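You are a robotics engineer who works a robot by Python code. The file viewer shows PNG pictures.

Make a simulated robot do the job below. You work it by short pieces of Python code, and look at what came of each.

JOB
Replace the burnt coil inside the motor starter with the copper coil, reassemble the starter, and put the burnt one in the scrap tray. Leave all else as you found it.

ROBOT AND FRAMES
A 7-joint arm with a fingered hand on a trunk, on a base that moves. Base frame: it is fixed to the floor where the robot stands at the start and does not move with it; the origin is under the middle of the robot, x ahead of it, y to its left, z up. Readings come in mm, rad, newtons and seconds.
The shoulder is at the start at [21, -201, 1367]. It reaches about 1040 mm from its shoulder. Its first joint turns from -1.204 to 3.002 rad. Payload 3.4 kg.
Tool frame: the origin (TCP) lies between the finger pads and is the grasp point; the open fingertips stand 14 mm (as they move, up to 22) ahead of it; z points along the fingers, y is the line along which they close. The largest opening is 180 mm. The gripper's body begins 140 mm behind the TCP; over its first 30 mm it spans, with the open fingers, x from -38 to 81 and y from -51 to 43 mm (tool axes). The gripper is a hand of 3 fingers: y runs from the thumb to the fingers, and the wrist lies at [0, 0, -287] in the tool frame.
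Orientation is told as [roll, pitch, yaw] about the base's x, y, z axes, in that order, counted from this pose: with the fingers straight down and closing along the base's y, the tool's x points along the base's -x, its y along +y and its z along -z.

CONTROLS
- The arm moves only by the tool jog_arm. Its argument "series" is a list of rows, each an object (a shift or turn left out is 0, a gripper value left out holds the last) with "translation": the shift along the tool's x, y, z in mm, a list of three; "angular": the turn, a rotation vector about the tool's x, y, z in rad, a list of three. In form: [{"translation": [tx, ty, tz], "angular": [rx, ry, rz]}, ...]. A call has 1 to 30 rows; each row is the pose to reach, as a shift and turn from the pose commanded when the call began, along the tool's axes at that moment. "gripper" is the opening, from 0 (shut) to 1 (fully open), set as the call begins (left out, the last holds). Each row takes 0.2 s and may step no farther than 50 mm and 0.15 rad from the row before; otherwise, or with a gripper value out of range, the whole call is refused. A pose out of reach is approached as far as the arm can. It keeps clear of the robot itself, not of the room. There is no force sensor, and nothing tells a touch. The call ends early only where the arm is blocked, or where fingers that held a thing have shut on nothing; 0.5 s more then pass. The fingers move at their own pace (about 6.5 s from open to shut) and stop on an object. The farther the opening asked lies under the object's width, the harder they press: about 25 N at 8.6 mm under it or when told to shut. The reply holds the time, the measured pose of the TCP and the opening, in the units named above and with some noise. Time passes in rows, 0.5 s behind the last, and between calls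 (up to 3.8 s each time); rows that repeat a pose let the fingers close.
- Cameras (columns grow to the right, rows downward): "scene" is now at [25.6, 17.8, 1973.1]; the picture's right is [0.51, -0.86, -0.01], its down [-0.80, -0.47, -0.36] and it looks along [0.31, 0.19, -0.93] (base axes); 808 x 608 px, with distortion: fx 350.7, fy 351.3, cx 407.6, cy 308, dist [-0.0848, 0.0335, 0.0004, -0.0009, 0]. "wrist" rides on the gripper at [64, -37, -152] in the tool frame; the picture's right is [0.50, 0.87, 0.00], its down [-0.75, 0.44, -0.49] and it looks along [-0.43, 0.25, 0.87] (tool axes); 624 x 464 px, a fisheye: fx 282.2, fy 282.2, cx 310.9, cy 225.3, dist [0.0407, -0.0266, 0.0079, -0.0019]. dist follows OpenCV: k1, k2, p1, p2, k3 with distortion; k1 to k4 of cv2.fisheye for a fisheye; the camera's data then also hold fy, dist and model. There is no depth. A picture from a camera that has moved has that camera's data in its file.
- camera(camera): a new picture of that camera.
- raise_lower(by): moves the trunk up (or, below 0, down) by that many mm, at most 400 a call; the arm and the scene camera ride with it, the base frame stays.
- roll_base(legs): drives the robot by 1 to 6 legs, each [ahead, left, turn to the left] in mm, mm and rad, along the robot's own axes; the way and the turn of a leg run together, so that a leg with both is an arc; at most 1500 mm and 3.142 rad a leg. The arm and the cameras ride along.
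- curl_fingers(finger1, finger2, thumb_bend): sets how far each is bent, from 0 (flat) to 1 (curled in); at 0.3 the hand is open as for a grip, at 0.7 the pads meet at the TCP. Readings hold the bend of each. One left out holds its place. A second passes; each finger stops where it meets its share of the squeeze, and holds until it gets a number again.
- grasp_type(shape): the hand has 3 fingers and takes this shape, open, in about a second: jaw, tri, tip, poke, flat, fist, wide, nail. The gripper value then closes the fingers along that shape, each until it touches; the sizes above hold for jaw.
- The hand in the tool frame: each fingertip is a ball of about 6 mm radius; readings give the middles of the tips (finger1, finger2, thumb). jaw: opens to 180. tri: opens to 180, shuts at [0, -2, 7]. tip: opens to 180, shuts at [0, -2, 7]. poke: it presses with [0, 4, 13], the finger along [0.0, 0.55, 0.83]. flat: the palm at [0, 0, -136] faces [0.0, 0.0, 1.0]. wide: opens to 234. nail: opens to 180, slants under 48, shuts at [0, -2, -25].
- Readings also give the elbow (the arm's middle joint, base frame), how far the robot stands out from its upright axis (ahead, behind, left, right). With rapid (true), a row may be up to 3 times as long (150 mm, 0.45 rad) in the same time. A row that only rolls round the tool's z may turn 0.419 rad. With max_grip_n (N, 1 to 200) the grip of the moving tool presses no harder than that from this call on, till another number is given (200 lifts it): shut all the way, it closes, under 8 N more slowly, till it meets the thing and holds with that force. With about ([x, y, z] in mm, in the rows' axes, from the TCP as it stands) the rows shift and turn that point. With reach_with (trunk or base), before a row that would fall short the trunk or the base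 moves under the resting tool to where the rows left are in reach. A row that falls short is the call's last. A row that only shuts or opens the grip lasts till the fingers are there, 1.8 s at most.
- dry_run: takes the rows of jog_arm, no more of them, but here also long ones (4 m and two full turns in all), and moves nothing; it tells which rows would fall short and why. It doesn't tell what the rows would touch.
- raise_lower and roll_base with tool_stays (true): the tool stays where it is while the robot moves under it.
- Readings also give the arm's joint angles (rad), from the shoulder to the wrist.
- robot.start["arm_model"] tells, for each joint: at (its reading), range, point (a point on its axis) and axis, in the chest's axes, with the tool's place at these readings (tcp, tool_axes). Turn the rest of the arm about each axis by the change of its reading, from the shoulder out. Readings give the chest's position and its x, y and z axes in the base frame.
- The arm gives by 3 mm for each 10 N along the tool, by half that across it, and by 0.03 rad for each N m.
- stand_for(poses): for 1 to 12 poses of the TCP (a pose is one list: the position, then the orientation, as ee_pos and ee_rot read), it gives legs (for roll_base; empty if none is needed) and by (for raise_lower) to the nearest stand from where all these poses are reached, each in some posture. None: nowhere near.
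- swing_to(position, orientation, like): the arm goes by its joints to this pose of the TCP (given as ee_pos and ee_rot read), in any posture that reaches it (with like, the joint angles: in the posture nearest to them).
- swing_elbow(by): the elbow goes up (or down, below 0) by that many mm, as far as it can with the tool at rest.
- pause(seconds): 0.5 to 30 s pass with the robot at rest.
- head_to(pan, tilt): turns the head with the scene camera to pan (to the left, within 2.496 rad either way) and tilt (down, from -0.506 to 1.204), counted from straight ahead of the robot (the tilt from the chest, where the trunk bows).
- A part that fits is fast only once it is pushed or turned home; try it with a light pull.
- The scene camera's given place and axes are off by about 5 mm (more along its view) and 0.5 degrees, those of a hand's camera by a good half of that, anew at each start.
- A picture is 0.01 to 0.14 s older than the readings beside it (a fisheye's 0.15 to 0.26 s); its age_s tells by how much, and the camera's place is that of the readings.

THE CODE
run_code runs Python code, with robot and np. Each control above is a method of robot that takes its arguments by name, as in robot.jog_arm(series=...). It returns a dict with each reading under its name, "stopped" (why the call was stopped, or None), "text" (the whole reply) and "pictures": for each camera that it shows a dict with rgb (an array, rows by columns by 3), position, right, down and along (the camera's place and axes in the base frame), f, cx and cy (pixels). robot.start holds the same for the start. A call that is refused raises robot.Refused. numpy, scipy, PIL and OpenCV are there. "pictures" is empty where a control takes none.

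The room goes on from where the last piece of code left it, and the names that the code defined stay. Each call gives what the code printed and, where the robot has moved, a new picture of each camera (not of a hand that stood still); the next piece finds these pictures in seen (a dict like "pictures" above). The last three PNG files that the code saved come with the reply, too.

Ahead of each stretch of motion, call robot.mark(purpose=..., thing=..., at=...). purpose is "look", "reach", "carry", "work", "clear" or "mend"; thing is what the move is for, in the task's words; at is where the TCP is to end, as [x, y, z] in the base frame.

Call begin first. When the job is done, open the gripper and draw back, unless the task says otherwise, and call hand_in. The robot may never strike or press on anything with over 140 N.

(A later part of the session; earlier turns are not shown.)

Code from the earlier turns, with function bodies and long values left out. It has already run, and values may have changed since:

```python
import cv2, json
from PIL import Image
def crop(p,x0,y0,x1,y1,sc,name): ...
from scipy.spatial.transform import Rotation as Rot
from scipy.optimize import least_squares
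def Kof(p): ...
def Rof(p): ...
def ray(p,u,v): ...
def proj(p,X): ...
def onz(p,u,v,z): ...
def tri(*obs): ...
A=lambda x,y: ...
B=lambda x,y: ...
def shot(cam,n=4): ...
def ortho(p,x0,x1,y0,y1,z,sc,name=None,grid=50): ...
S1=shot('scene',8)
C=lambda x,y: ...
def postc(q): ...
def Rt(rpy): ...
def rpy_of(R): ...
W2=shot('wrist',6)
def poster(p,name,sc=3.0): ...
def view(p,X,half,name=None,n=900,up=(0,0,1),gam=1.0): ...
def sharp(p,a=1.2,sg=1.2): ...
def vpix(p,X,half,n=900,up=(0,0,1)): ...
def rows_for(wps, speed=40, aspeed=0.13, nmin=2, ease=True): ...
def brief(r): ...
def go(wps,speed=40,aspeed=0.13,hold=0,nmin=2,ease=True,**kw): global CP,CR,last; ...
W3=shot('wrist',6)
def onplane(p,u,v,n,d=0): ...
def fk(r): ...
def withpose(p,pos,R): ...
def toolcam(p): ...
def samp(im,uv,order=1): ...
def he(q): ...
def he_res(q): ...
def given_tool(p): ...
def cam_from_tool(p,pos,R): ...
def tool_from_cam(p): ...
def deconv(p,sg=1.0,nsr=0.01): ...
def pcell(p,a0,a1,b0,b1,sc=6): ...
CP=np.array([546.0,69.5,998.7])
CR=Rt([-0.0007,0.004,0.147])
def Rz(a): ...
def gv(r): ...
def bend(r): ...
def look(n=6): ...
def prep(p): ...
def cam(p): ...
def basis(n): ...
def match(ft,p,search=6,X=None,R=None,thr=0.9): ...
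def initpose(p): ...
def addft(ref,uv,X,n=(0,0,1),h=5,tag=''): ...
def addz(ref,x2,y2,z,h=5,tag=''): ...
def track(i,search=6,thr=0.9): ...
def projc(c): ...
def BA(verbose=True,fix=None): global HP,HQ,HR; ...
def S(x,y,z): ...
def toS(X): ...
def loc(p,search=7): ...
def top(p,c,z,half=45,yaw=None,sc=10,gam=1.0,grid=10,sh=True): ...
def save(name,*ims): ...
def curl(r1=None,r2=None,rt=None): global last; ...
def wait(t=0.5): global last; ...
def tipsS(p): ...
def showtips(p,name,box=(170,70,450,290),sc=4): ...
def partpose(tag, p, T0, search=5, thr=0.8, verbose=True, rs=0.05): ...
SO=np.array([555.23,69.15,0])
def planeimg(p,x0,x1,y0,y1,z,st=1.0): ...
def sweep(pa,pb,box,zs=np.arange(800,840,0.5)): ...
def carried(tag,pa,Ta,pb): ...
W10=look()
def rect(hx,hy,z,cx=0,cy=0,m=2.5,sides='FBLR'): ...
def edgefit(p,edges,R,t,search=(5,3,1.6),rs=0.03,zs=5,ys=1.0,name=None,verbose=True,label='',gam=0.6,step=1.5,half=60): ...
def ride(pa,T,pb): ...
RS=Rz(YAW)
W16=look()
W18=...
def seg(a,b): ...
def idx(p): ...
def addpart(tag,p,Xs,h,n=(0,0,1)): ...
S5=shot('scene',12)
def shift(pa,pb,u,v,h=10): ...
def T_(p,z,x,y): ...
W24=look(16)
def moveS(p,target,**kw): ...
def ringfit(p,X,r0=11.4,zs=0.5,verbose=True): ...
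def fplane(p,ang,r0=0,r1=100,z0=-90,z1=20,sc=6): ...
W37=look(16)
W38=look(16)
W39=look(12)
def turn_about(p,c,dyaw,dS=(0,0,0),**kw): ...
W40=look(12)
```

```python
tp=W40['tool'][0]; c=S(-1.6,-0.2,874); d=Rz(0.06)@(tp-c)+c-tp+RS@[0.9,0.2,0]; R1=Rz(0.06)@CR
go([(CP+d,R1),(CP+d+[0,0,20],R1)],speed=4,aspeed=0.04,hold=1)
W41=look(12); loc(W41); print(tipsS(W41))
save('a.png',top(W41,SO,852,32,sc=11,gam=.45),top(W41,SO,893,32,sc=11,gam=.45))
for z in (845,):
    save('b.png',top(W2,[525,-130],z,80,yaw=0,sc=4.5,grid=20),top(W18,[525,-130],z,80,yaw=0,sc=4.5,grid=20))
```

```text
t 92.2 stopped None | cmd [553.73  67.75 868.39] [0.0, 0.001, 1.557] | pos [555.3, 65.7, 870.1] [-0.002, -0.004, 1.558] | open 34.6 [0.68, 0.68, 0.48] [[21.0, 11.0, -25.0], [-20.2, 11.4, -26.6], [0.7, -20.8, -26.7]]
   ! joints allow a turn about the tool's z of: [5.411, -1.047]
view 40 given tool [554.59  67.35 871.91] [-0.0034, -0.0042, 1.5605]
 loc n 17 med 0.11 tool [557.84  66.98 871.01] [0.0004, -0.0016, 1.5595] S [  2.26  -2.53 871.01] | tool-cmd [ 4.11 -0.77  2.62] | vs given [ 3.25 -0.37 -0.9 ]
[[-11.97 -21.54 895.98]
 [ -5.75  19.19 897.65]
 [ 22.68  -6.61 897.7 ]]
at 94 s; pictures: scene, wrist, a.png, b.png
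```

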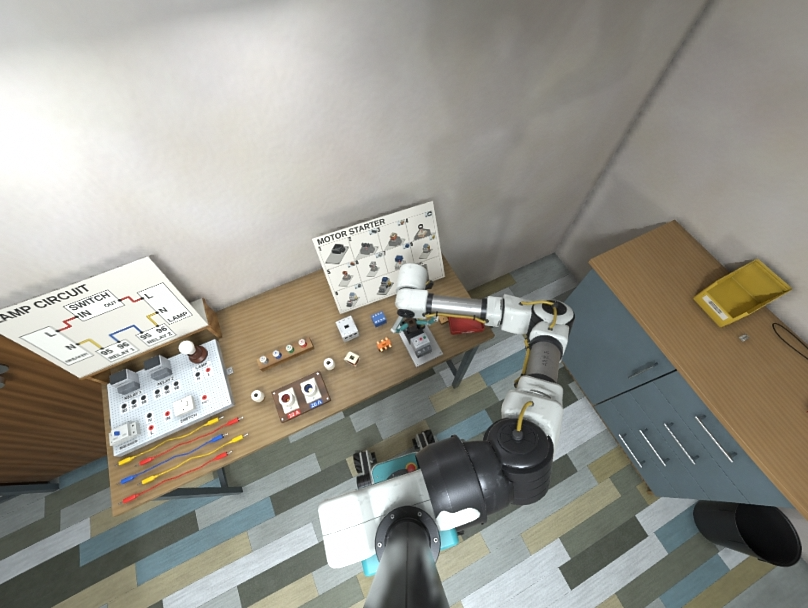

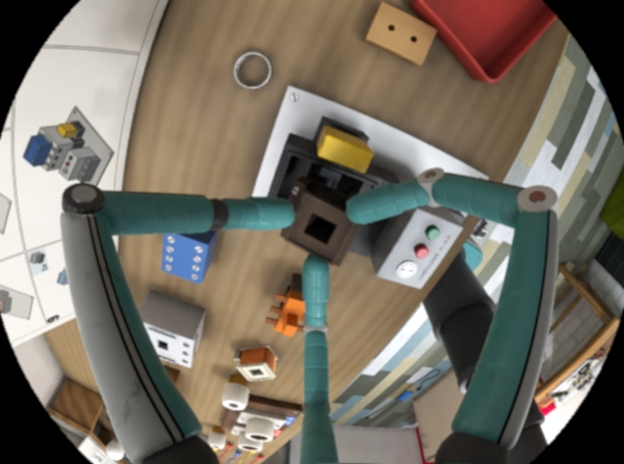

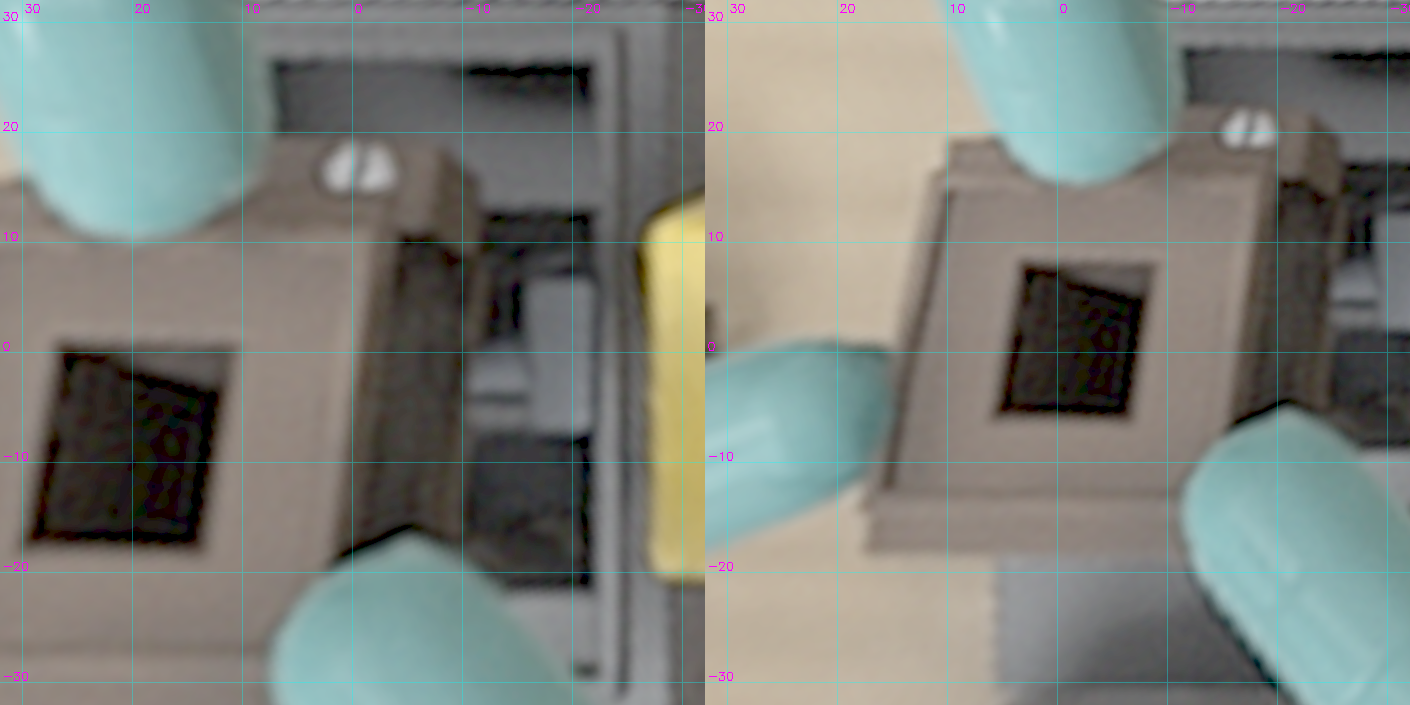

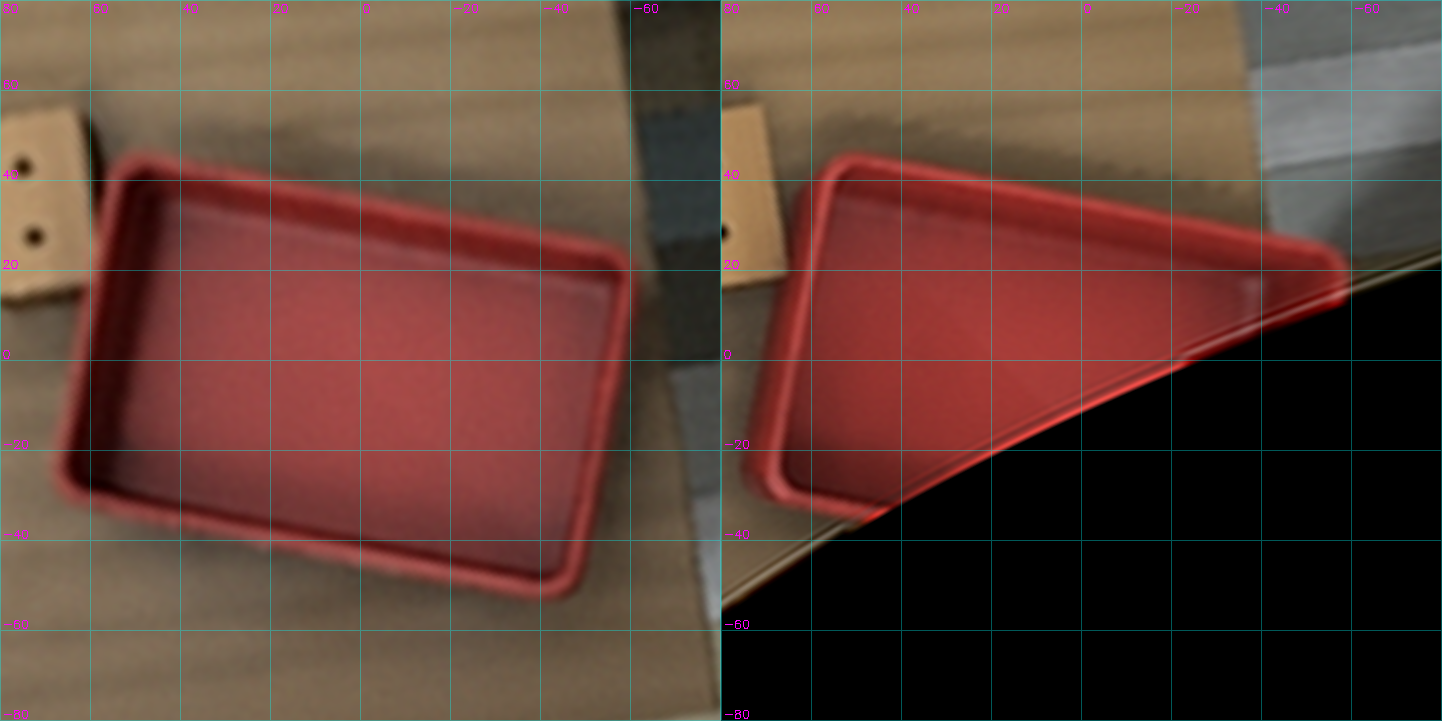

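```python
p=W41
def fromtop(p,z,px,py,half=32,sc=11): return proj(cam(p),S(half-py/sc,half-px/sc,z))[0]
obs=[((7.1,6.5,0),(1022-705,263)),((7.1,-6.5,0),(1158-705,261)),((-7.1,-6.5,0),(1132-705,419)),((-7.1,6.5,0),(997-705,417)),((-19.5,16.2,0),(866-705,550)),((-15.7,16.2,2),(863-705,505)),((15.7,16.2,2),(932-705,172)),((15.7,-16.2,2),(1277-705,172)),((22,-8.5,-9.5),(1250-705,130))]
X=np.array([o[0] for o in obs]); uv=np.array([fromtop(p,893,*o[1]) for o in obs])
r=least_squares(lambda x:(proj(cam(p),X@(RS@Rot.from_rotvec(x[3:]).as_matrix()).T+S(*x[:3]))-uv).ravel(),[0,0,890,0,.2,0]); print(r.x,r.fun)
Rb=RS@Rot.from_rotvec(r.x[3:]).as_matrix(); tb=S(*r.x[:3])
print('tips in coil frame',[(Rb.T@(p['tool'][0]+p['tool'][1]@np.array(t)-tb)).round(1) for t in p['tips']])
Wn=look(12); loc(Wn)
save('a.png',view(deconv(cam(W41),.9,.01),tb,35,n=700,gam=.5),view(deconv(cam(Wn),.9,.01),tb,35,n=700,gam=.5))
```

```text
[  0.23   0.21 888.41  -0.02   0.3   -0.03] [-0.17 -1.01  0.72 -0.51  0.2  -0.71 -0.4  -0.29  0.4   0.36  0.48  0.68 -1.09 -0.73 -0.33  1.54  0.18  0.64]
tips in coil frame [array([-13.2, -22.2,   3.4]), array([-9. , 18.6,  7.3]), array([18.9, -6.5, 15.4])]
view 41 given tool [554.58  67.42 871.85] [-0.0033, -0.0043, 1.5605]
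 loc n 17 med 0.11 tool [557.85  67.   871.01] [0.0005, -0.0017, 1.5595] S [  2.27  -2.51 871.01] | tool-cmd [ 4.12 -0.75  2.62] | vs given [ 3.27 -0.42 -0.84]
at 97 s; pictures: a.png
```

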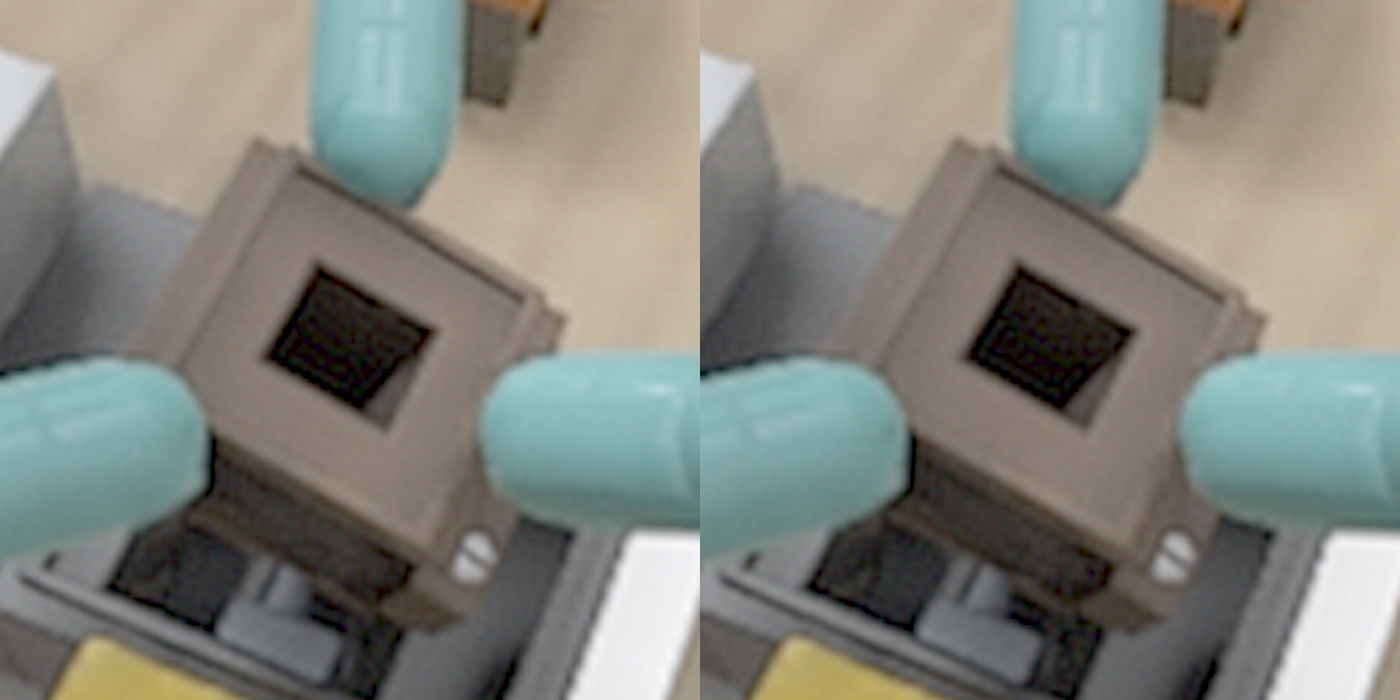

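```python
robot.mark(purpose="carry",thing="burnt coil",at=[522,-126,842])
go([(CP+[0,0,14],CR)],speed=5,hold=2)
W42=look(8); loc(W42); print(tipsS(W42))
save('a.png',showtips(W41,None,(260,160,380,280),6),showtips(W42,None,(260,160,380,280),6))
```

```text
t 98.6 stopped None | cmd [553.73  67.75 882.39] [0.0, 0.001, 1.557] | pos [555.5, 65.4, 885.7] [-0.002, -0.004, 1.558] | open 34.6 [0.68, 0.68, 0.48] [[21.0, 11.0, -25.0], [-20.2, 11.4, -26.6], [0.7, -20.8, -26.7]]
   ! joints allow a turn about the tool's z of: [5.411, -1.047]
view 42 given tool [554.11  66.01 884.64] [-0.0042, -0.0026, 1.5606]
 loc n 21 med 0.07 tool [557.97  66.69 885.16] [0.0004, -0.0015, 1.5595] S [  2.35  -2.84 885.16] | tool-cmd [ 4.25 -1.06  2.77] | vs given [3.87 0.68 0.53]
[[-11.88 -21.84 910.14]
 [ -5.66  18.89 911.8 ]
 [ 22.77  -6.91 911.85]]
at 100 s; pictures: scene, wrist, a.png
```

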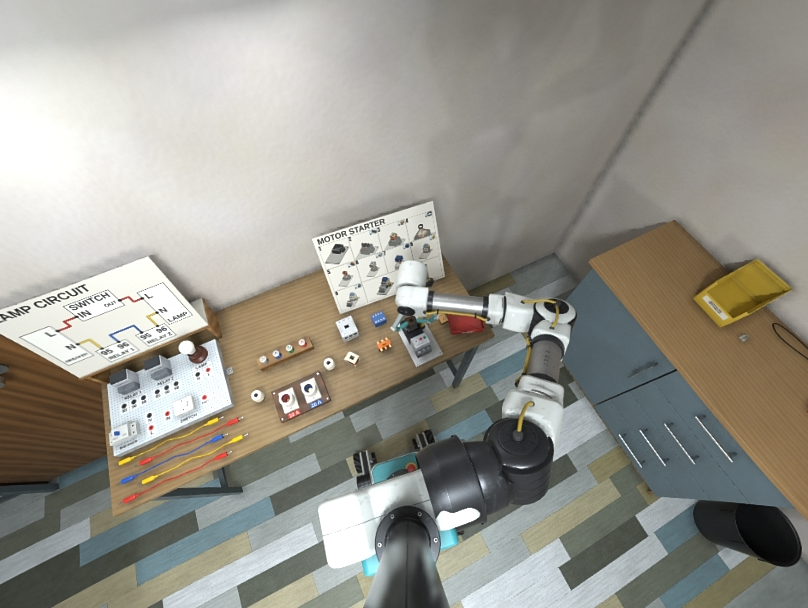

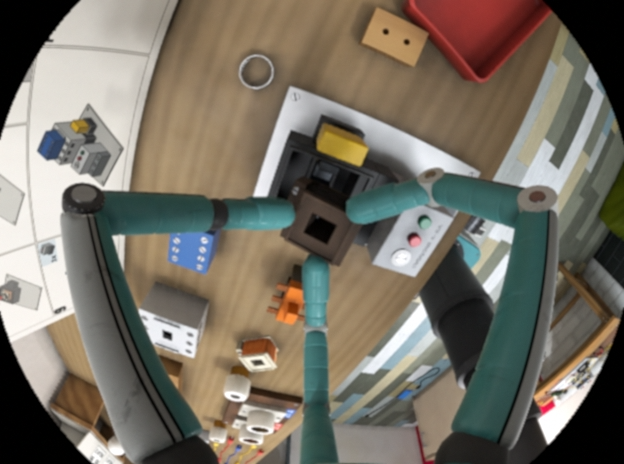

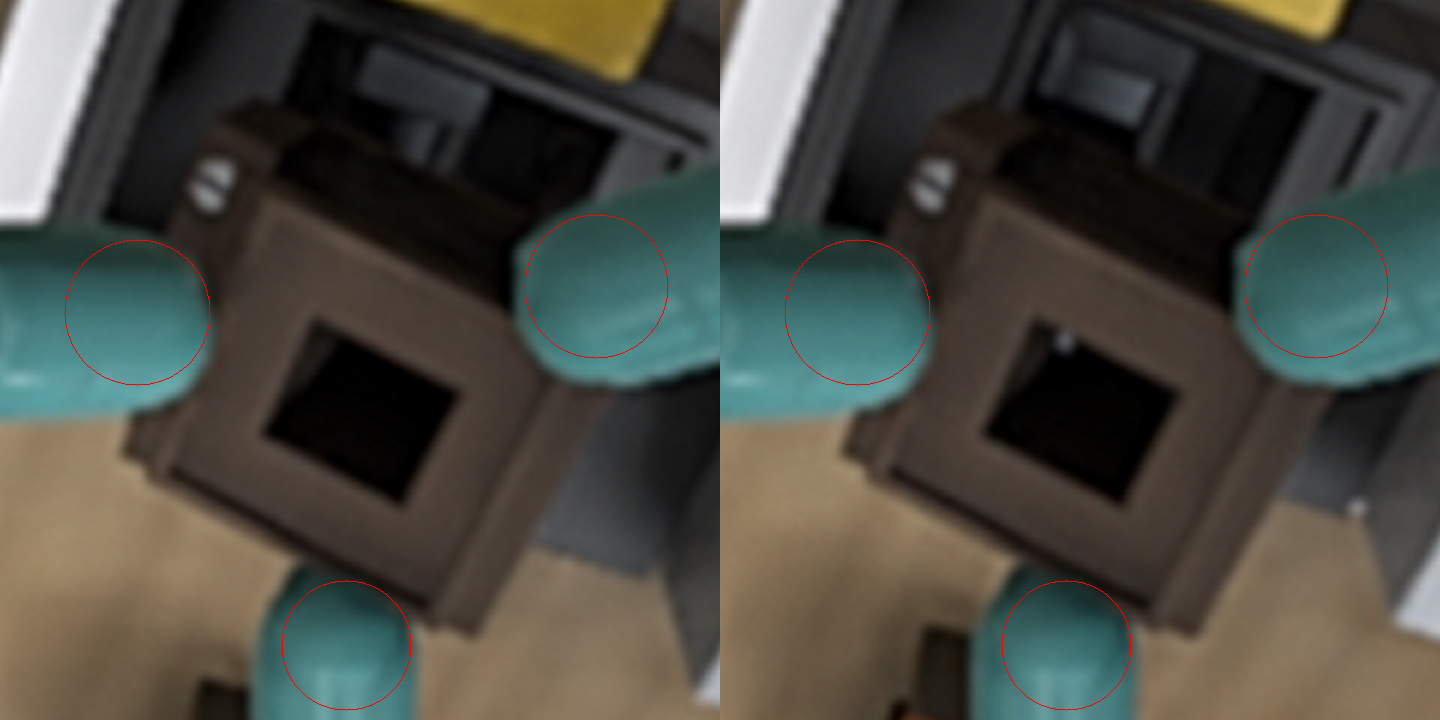

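```python
def wall(p,c,e,w,h,sc=8):
    U,Vv=np.meshgrid(np.arange(-w,w,1/sc),np.arange(h,-h,-1/sc)); uv=proj(p,np.array(c)+U.ravel()[:,None]*np.array(e)+Vv.ravel()[:,None]*[0,0,1]).astype(np.float32)
    return cv2.remap(p['rgb'],uv[:,0].reshape(U.shape),uv[:,1].reshape(U.shape),cv2.INTER_CUBIC)
e=np.array([-0.19,-0.98,0])
Image.fromarray(np.vstack([wall(deconv(S1,.7,.01),[482,-124,842],e,50,16),wall(deconv(cam(W2),.9,.01),[483,-119,832],e,50,16),wall(deconv(S5,.7,.01),[482,-119,842],e,50,16)])).save('a.png')
crop(deconv(S5,.7,.01),685,250,795,335,8,'b.png')
```

```text
at 100 s; pictures: a.png, b.png
```

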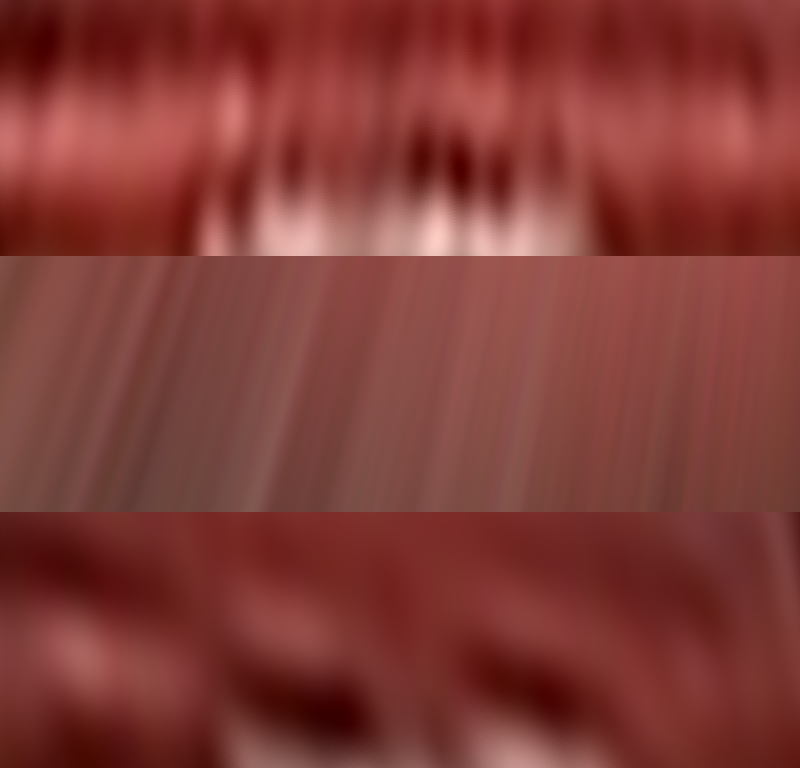

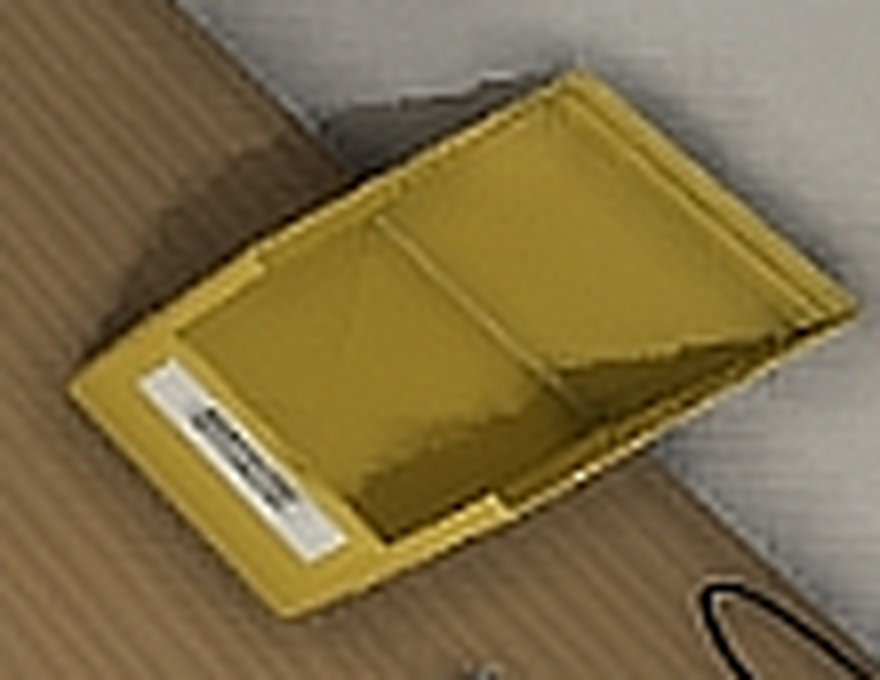

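```python
O3=np.array([3.8,-1.0,2.8])
go([(CP+[0,0,20],CR),(CP+[-2,-12,26],CR),(np.array([540,-50,908])-O3,CR),(np.array([526,-115,885])-O3,CR),(np.array([524,-126,868])-O3,CR),(np.array([524,-126,845])-O3,CR)],speed=17,hold=2)
W43=look(8); loc(W43); showtips(W43,'a.png',(0,0,624,464),2);
```

```text
t 105.3 stopped None | cmd [ 520.2 -125.   842.2] [0.0, 0.001, 1.557] | pos [521.9, -127.9, 844.8] [-0.001, -0.004, 1.558] | open 34.6 [0.68, 0.68, 0.48] [[21.0, 11.0, -25.0], [-20.2, 11.4, -26.6], [0.7, -20.8, -26.7]]
   ! joints allow a turn about the tool's z of: [6.283, -0.698]
view 43 given tool [ 521.68 -126.6   844.33] [-0.0039, -0.0034, 1.5597]
 loc n 15 med 0.05 tool [ 524.38 -128.33  844.67] [-0.0, -0.0016, 1.5604] S [ -60.01 -190.65  844.67] | tool-cmd [ 4.18 -3.33  2.47] | vs given [ 2.7  -1.73  0.34]
at 106 s; pictures: scene, wrist, a.png
```

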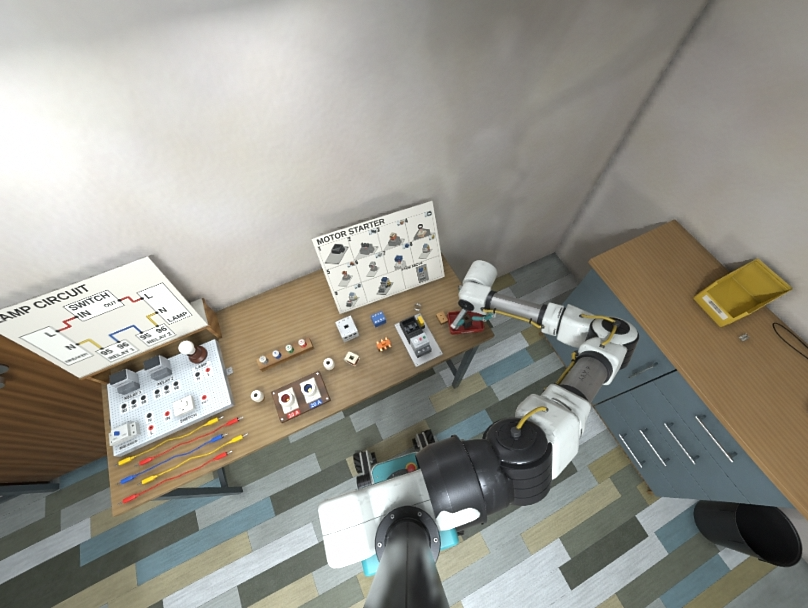

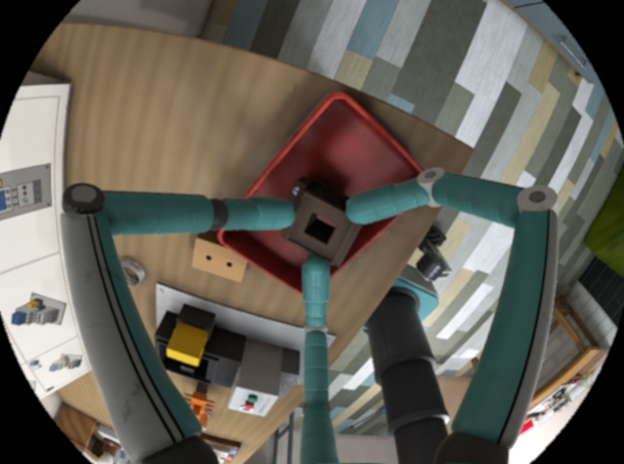

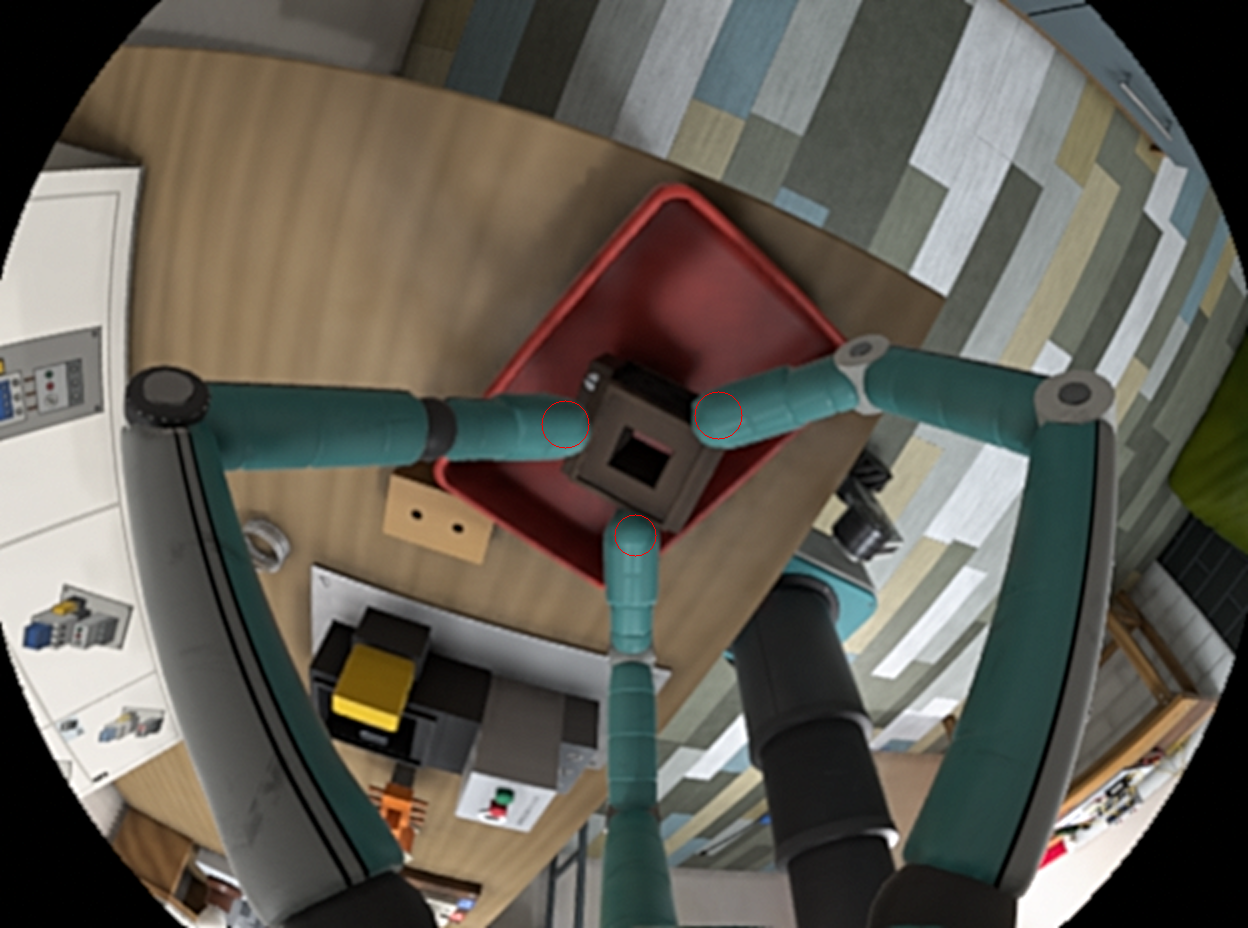

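```python
go([(CP+[3,0,-6],CR),(CP+[1,0,-12],CR)],speed=3,hold=0)
robot.mark(purpose="clear",thing="burnt coil",at=[526,-128,930])
go([(CP,CR)],nmin=1,hold=1,gripper=54/180)
W44=look(8); loc(W44); showtips(W44,'a.png',(190,90,450,330),4);
CC=np.array([507.6,292.2])
save('b.png',*[top(p,CC,846.7,32,yaw=-0.75,sc=7.5) for p in (W16,W10,W3)])
```

```text
t 109.8 stopped None | cmd [ 521.2 -125.   830.2] [0.0, 0.001, 1.557] | pos [525.3, -126.4, 834.2] [-0.001, -0.004, 1.558] | open 34.2 [0.68, 0.68, 0.48] [[21.0, 11.0, -25.0], [-20.2, 11.4, -26.6], [0.7, -20.8, -26.7]]
   ! joints allow a turn about the tool's z of: [6.283, -0.698]
t 111.0 stopped None | cmd [ 521.2 -125.   830.2] [0.0, 0.001, 1.557] | pos [525.2, -126.5, 834.4] [-0.002, -0.004, 1.558] | open 54.1 [0.61, 0.61, 0.48] [[28.9, 15.7, -15.7], [-29.0, 16.9, -16.4], [0.4, -32.9, -16.6]]
   ! joints allow a turn about the tool's z of: [6.283, -0.698]
view 44 given tool [ 523.9  -125.31  834.83] [-0.0061, -0.0008, 1.5603]
 loc n 15 med 0.05 tool [ 526.17 -127.99  834.35] [-0.0004, -0.0006, 1.5608] S [ -58.19 -190.58  834.35] | tool-cmd [ 4.97 -2.99  4.15] | vs given [ 2.27 -2.68 -0.48]
at 111 s; pictures: scene, wrist, a.png, b.png
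```

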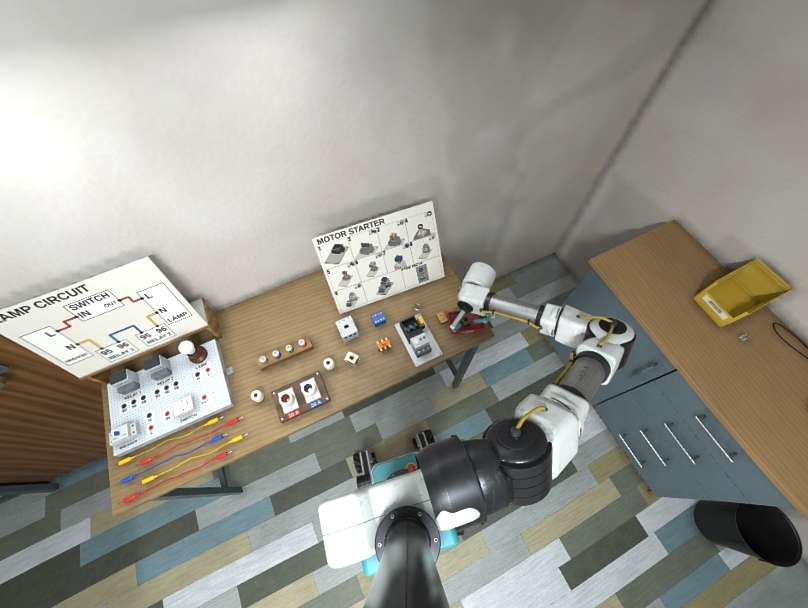

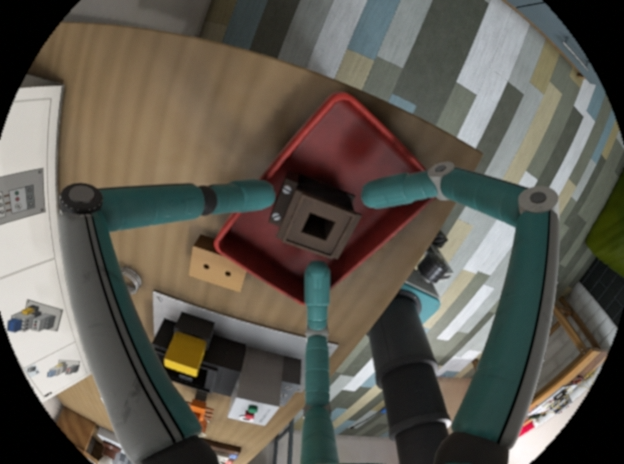

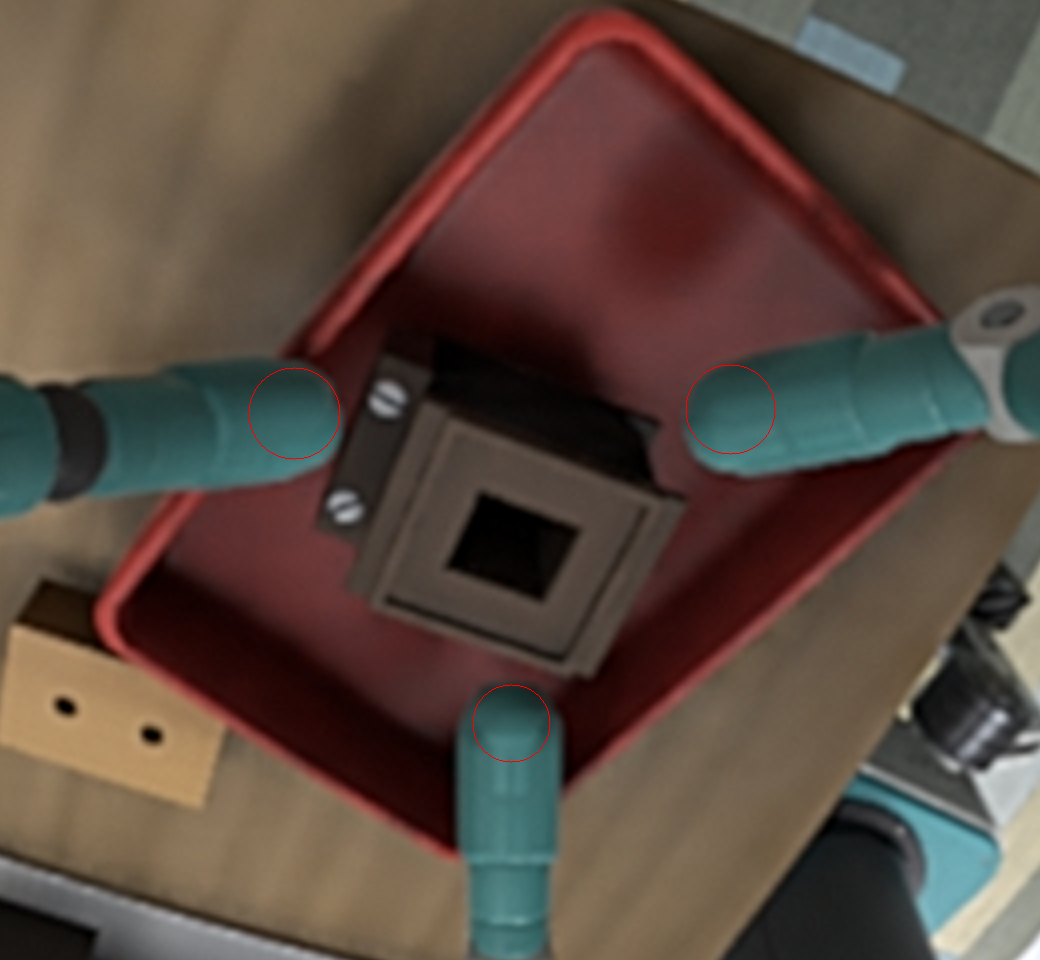

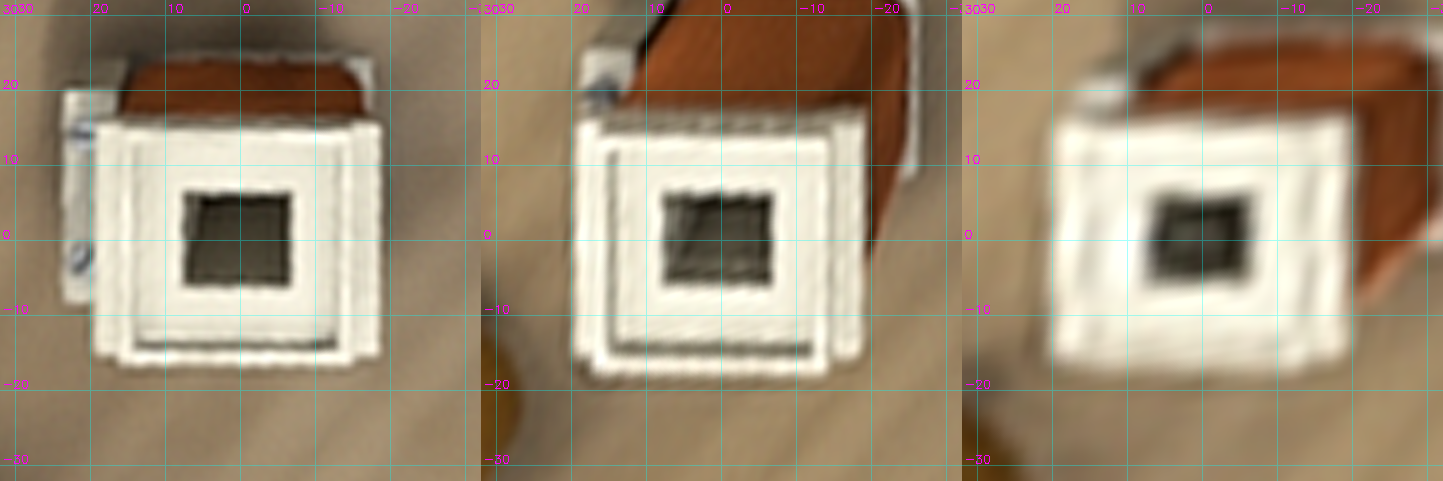

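```python
robot.mark(purpose="reach",thing="copper coil",at=[505,295,851])
go([(CP+[0,0,45],CR),([526,-80,915],1.58),(S(-12,12,922)-O3,1.68)],speed=32,hold=0)
curl(35,25,35)
W45=look(16); loc(W45); showtips(W45,'a.png',(0,0,624,464),2)
save('b.png',top(W45,SO,852,32,sc=11,gam=.45),top(W24,SO,852,32,sc=11,gam=.45))
```

```text
t 113.5 stopped None | cmd [537.77  80.22 919.2 ] [0.0, 0.0, 1.68] | pos [536.5, 78.6, 921.0] [-0.002, -0.002, 1.677] | open 54.0 [0.61, 0.61, 0.48] [[28.9, 15.7, -15.7], [-29.0, 16.9, -16.4], [0.6, -34.0, -16.6]]
   ! joints allow a turn about the tool's z of: [5.236, -0.873]
t 114.8 stopped None | cmd [537.77  80.22 919.2 ] [0.0, 0.0, 1.68] | pos [536.3, 78.3, 921.0] [-0.002, -0.003, 1.677] | open 33.0 [0.65, 0.64, 0.48] [[21.7, 13.4, -13.1], [-22.8, 13.3, -12.7], [-0.5, -30.4, -13.2]]
view 45 given tool [536.48  80.26 920.42] [-0.0049, -0.0046, 1.6803]
 loc n 21 med 0.06 tool [539.44  79.89 920.7 ] [-0.0006, -0.0041, 1.6793] S [-14.01  12.98 920.7 ] | tool-cmd [ 1.67 -0.34  1.5 ] | vs given [ 2.95 -0.37  0.28]
at 115 s; pictures: scene, wrist, a.png, b.png
```

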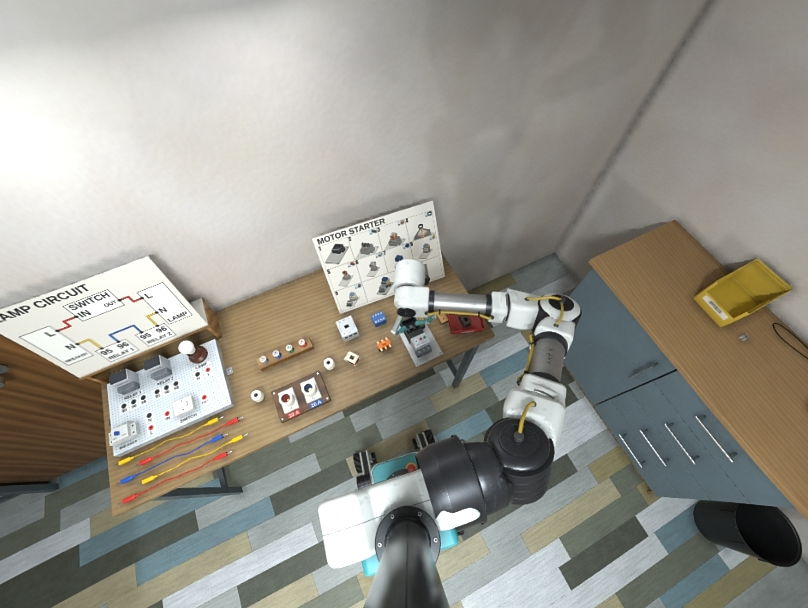

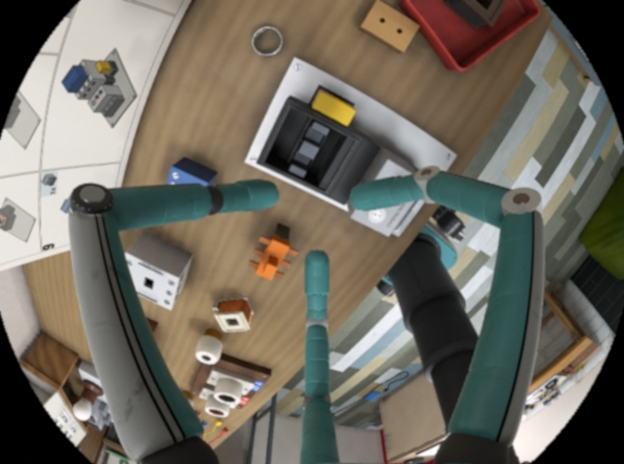

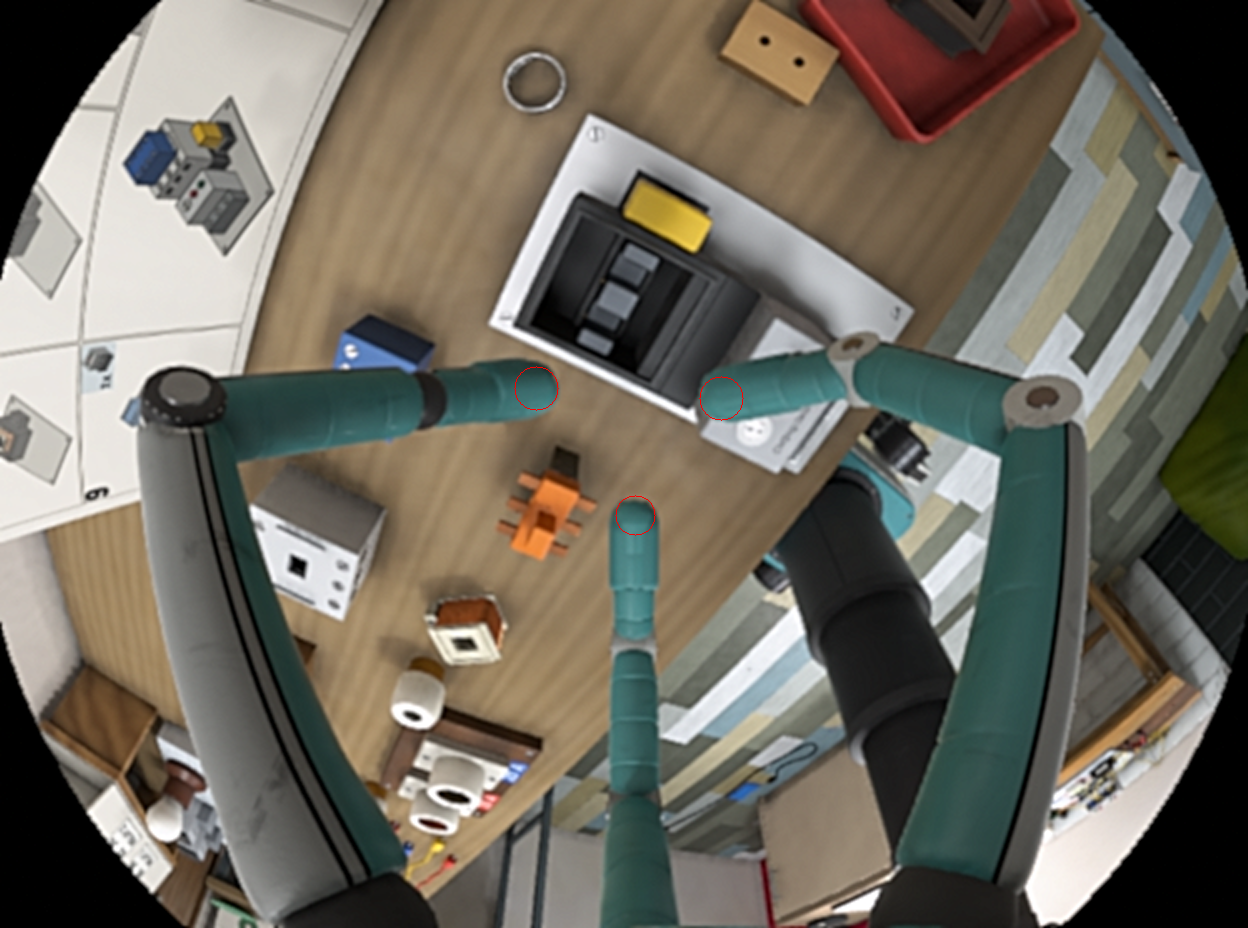

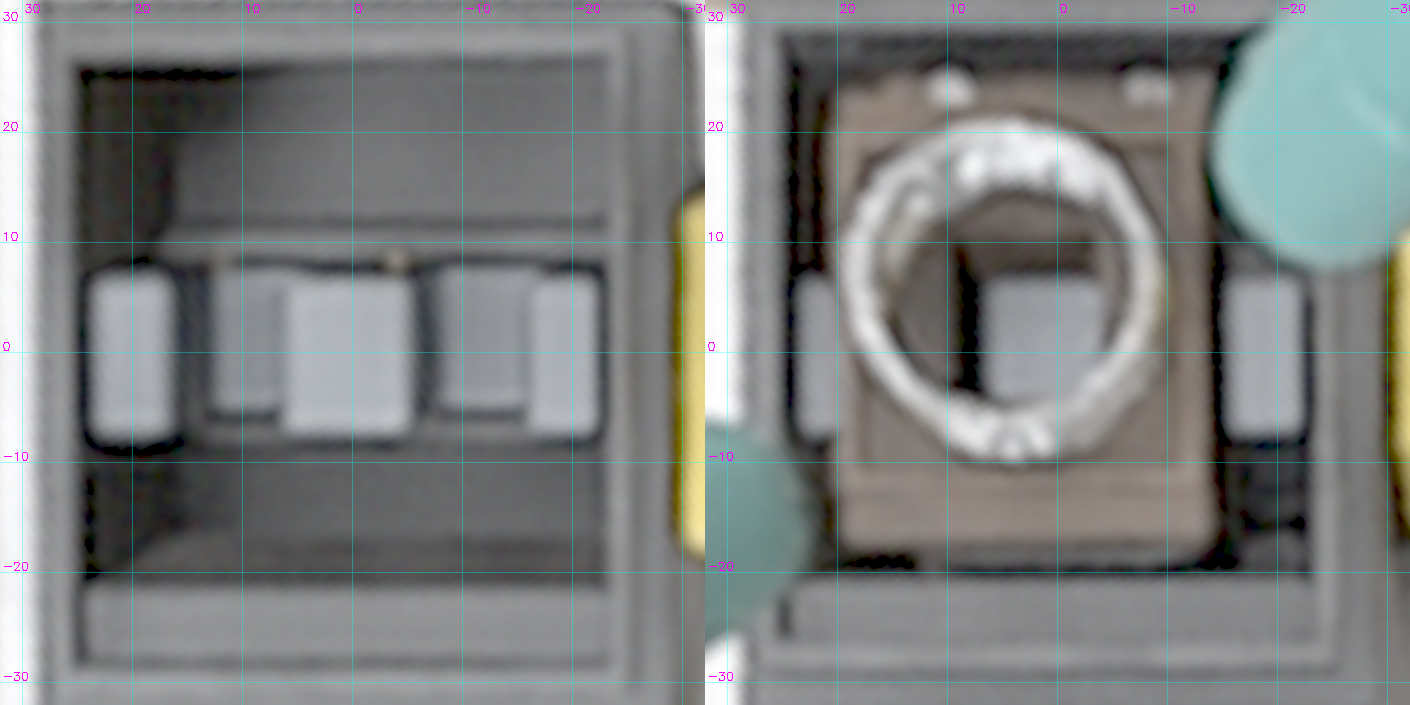

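```python
last=robot.grasp_type(shape='jaw')
CYAW=0.82; CPOS=np.array([507.8,292.4,846.7]); G=CPOS+Rz(CYAW)@[0,3.8,0]
Y4=CYAW+np.pi/3
go([([512,270,918],Y4),([G[0]-2.5,G[1]+0.5,905],[0,0.002,Y4])],speed=24,hold=0,gripper=gv(35))
curl(34,24.5,34)
go([([G[0]-2.5,G[1]+0.5,870],[0,0.002,Y4])],speed=14,hold=3)
W46=look(16); loc(W46); showtips(W46,'a.png',(0,0,624,464),2)
E_CU=rect(7.1,6.2,0,m=1.5)+rect(19.2,15.7,0,m=2,sides='F')+[seg((-14,15.7,2),(14,15.7,2)),seg((-17,-15.7,-2),(17,-15.7,-2))]
CU0=edgefit(W46,E_CU,Rz(CYAW),CPOS,search=(4,2.5,1.6),rs=.003,zs=.2,label='copper',gam=1,name='b.png')
print([(CU0[0].T@(W46['tool'][0]+W46['tool'][1]@np.array(t)-CU0[1])).round(1) for t in W46['tips']+[[0,0,0]]])
```

```text
t 118.4 stopped None | cmd [502.52 295.49 905.  ] [0.0, 0.002, 1.867] | pos [502.5, 294.8, 906.8] [-0.006, 0.002, 1.868] | open 57.9 [0.57, 0.57, 0.57] [[31.8, 18.4, 6.7], [-30.3, 17.7, 7.9], [0.3, -35.2, 7.0]]
   ! joints allow a turn about the tool's z of: [5.236, -1.222]
t 119.3 stopped None | cmd [502.52 295.49 905.  ] [0.0, 0.002, 1.867] | pos [502.5, 294.7, 906.8] [-0.006, 0.0, 1.868] | open 46.6 [0.57, 0.61, 0.57] [[31.8, 18.4, 6.7], [-23.7, 14.0, 7.0], [0.3, -35.2, 7.0]]
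t 120.8 stopped None | cmd [502.52 295.49 870.  ] [0.0, 0.002, 1.867] | pos [502.0, 293.3, 874.6] [-0.004, 0.0, 1.868] | open 46.6 [0.57, 0.61, 0.57] [[31.8, 18.4, 6.7], [-23.7, 14.0, 7.0], [0.3, -35.2, 7.0]]
   ! joints allow a turn about the tool's z of: [5.411, -1.222]
view 46 given tool [503.07 294.72 873.3 ] [-0.0052, 0.0002, 1.8688]
 loc n 2 med 0.04 tool [504.86 294.16 873.07] [-0.0054, -0.0002, 1.87] S [-16.18 230.01 873.07] | tool-cmd [ 2.34 -1.34  3.07] | vs given [ 1.79 -0.56 -0.23]
  copper n 84 / 84 mad 0.2 S [-13.73 227.92 846.45] rot(S) [-0.002, -0.001, 0.664] | in tool [ 2.43 -1.96 26.64]
[array([-32.3, -15.5,  19.8]), array([-1.1, 30.6, 19.6]), array([ 29.9, -14.5,  19.8]), array([-0.6,  3.1, 26.6])]
at 121 s; pictures: scene, wrist, a.png, b.png
```

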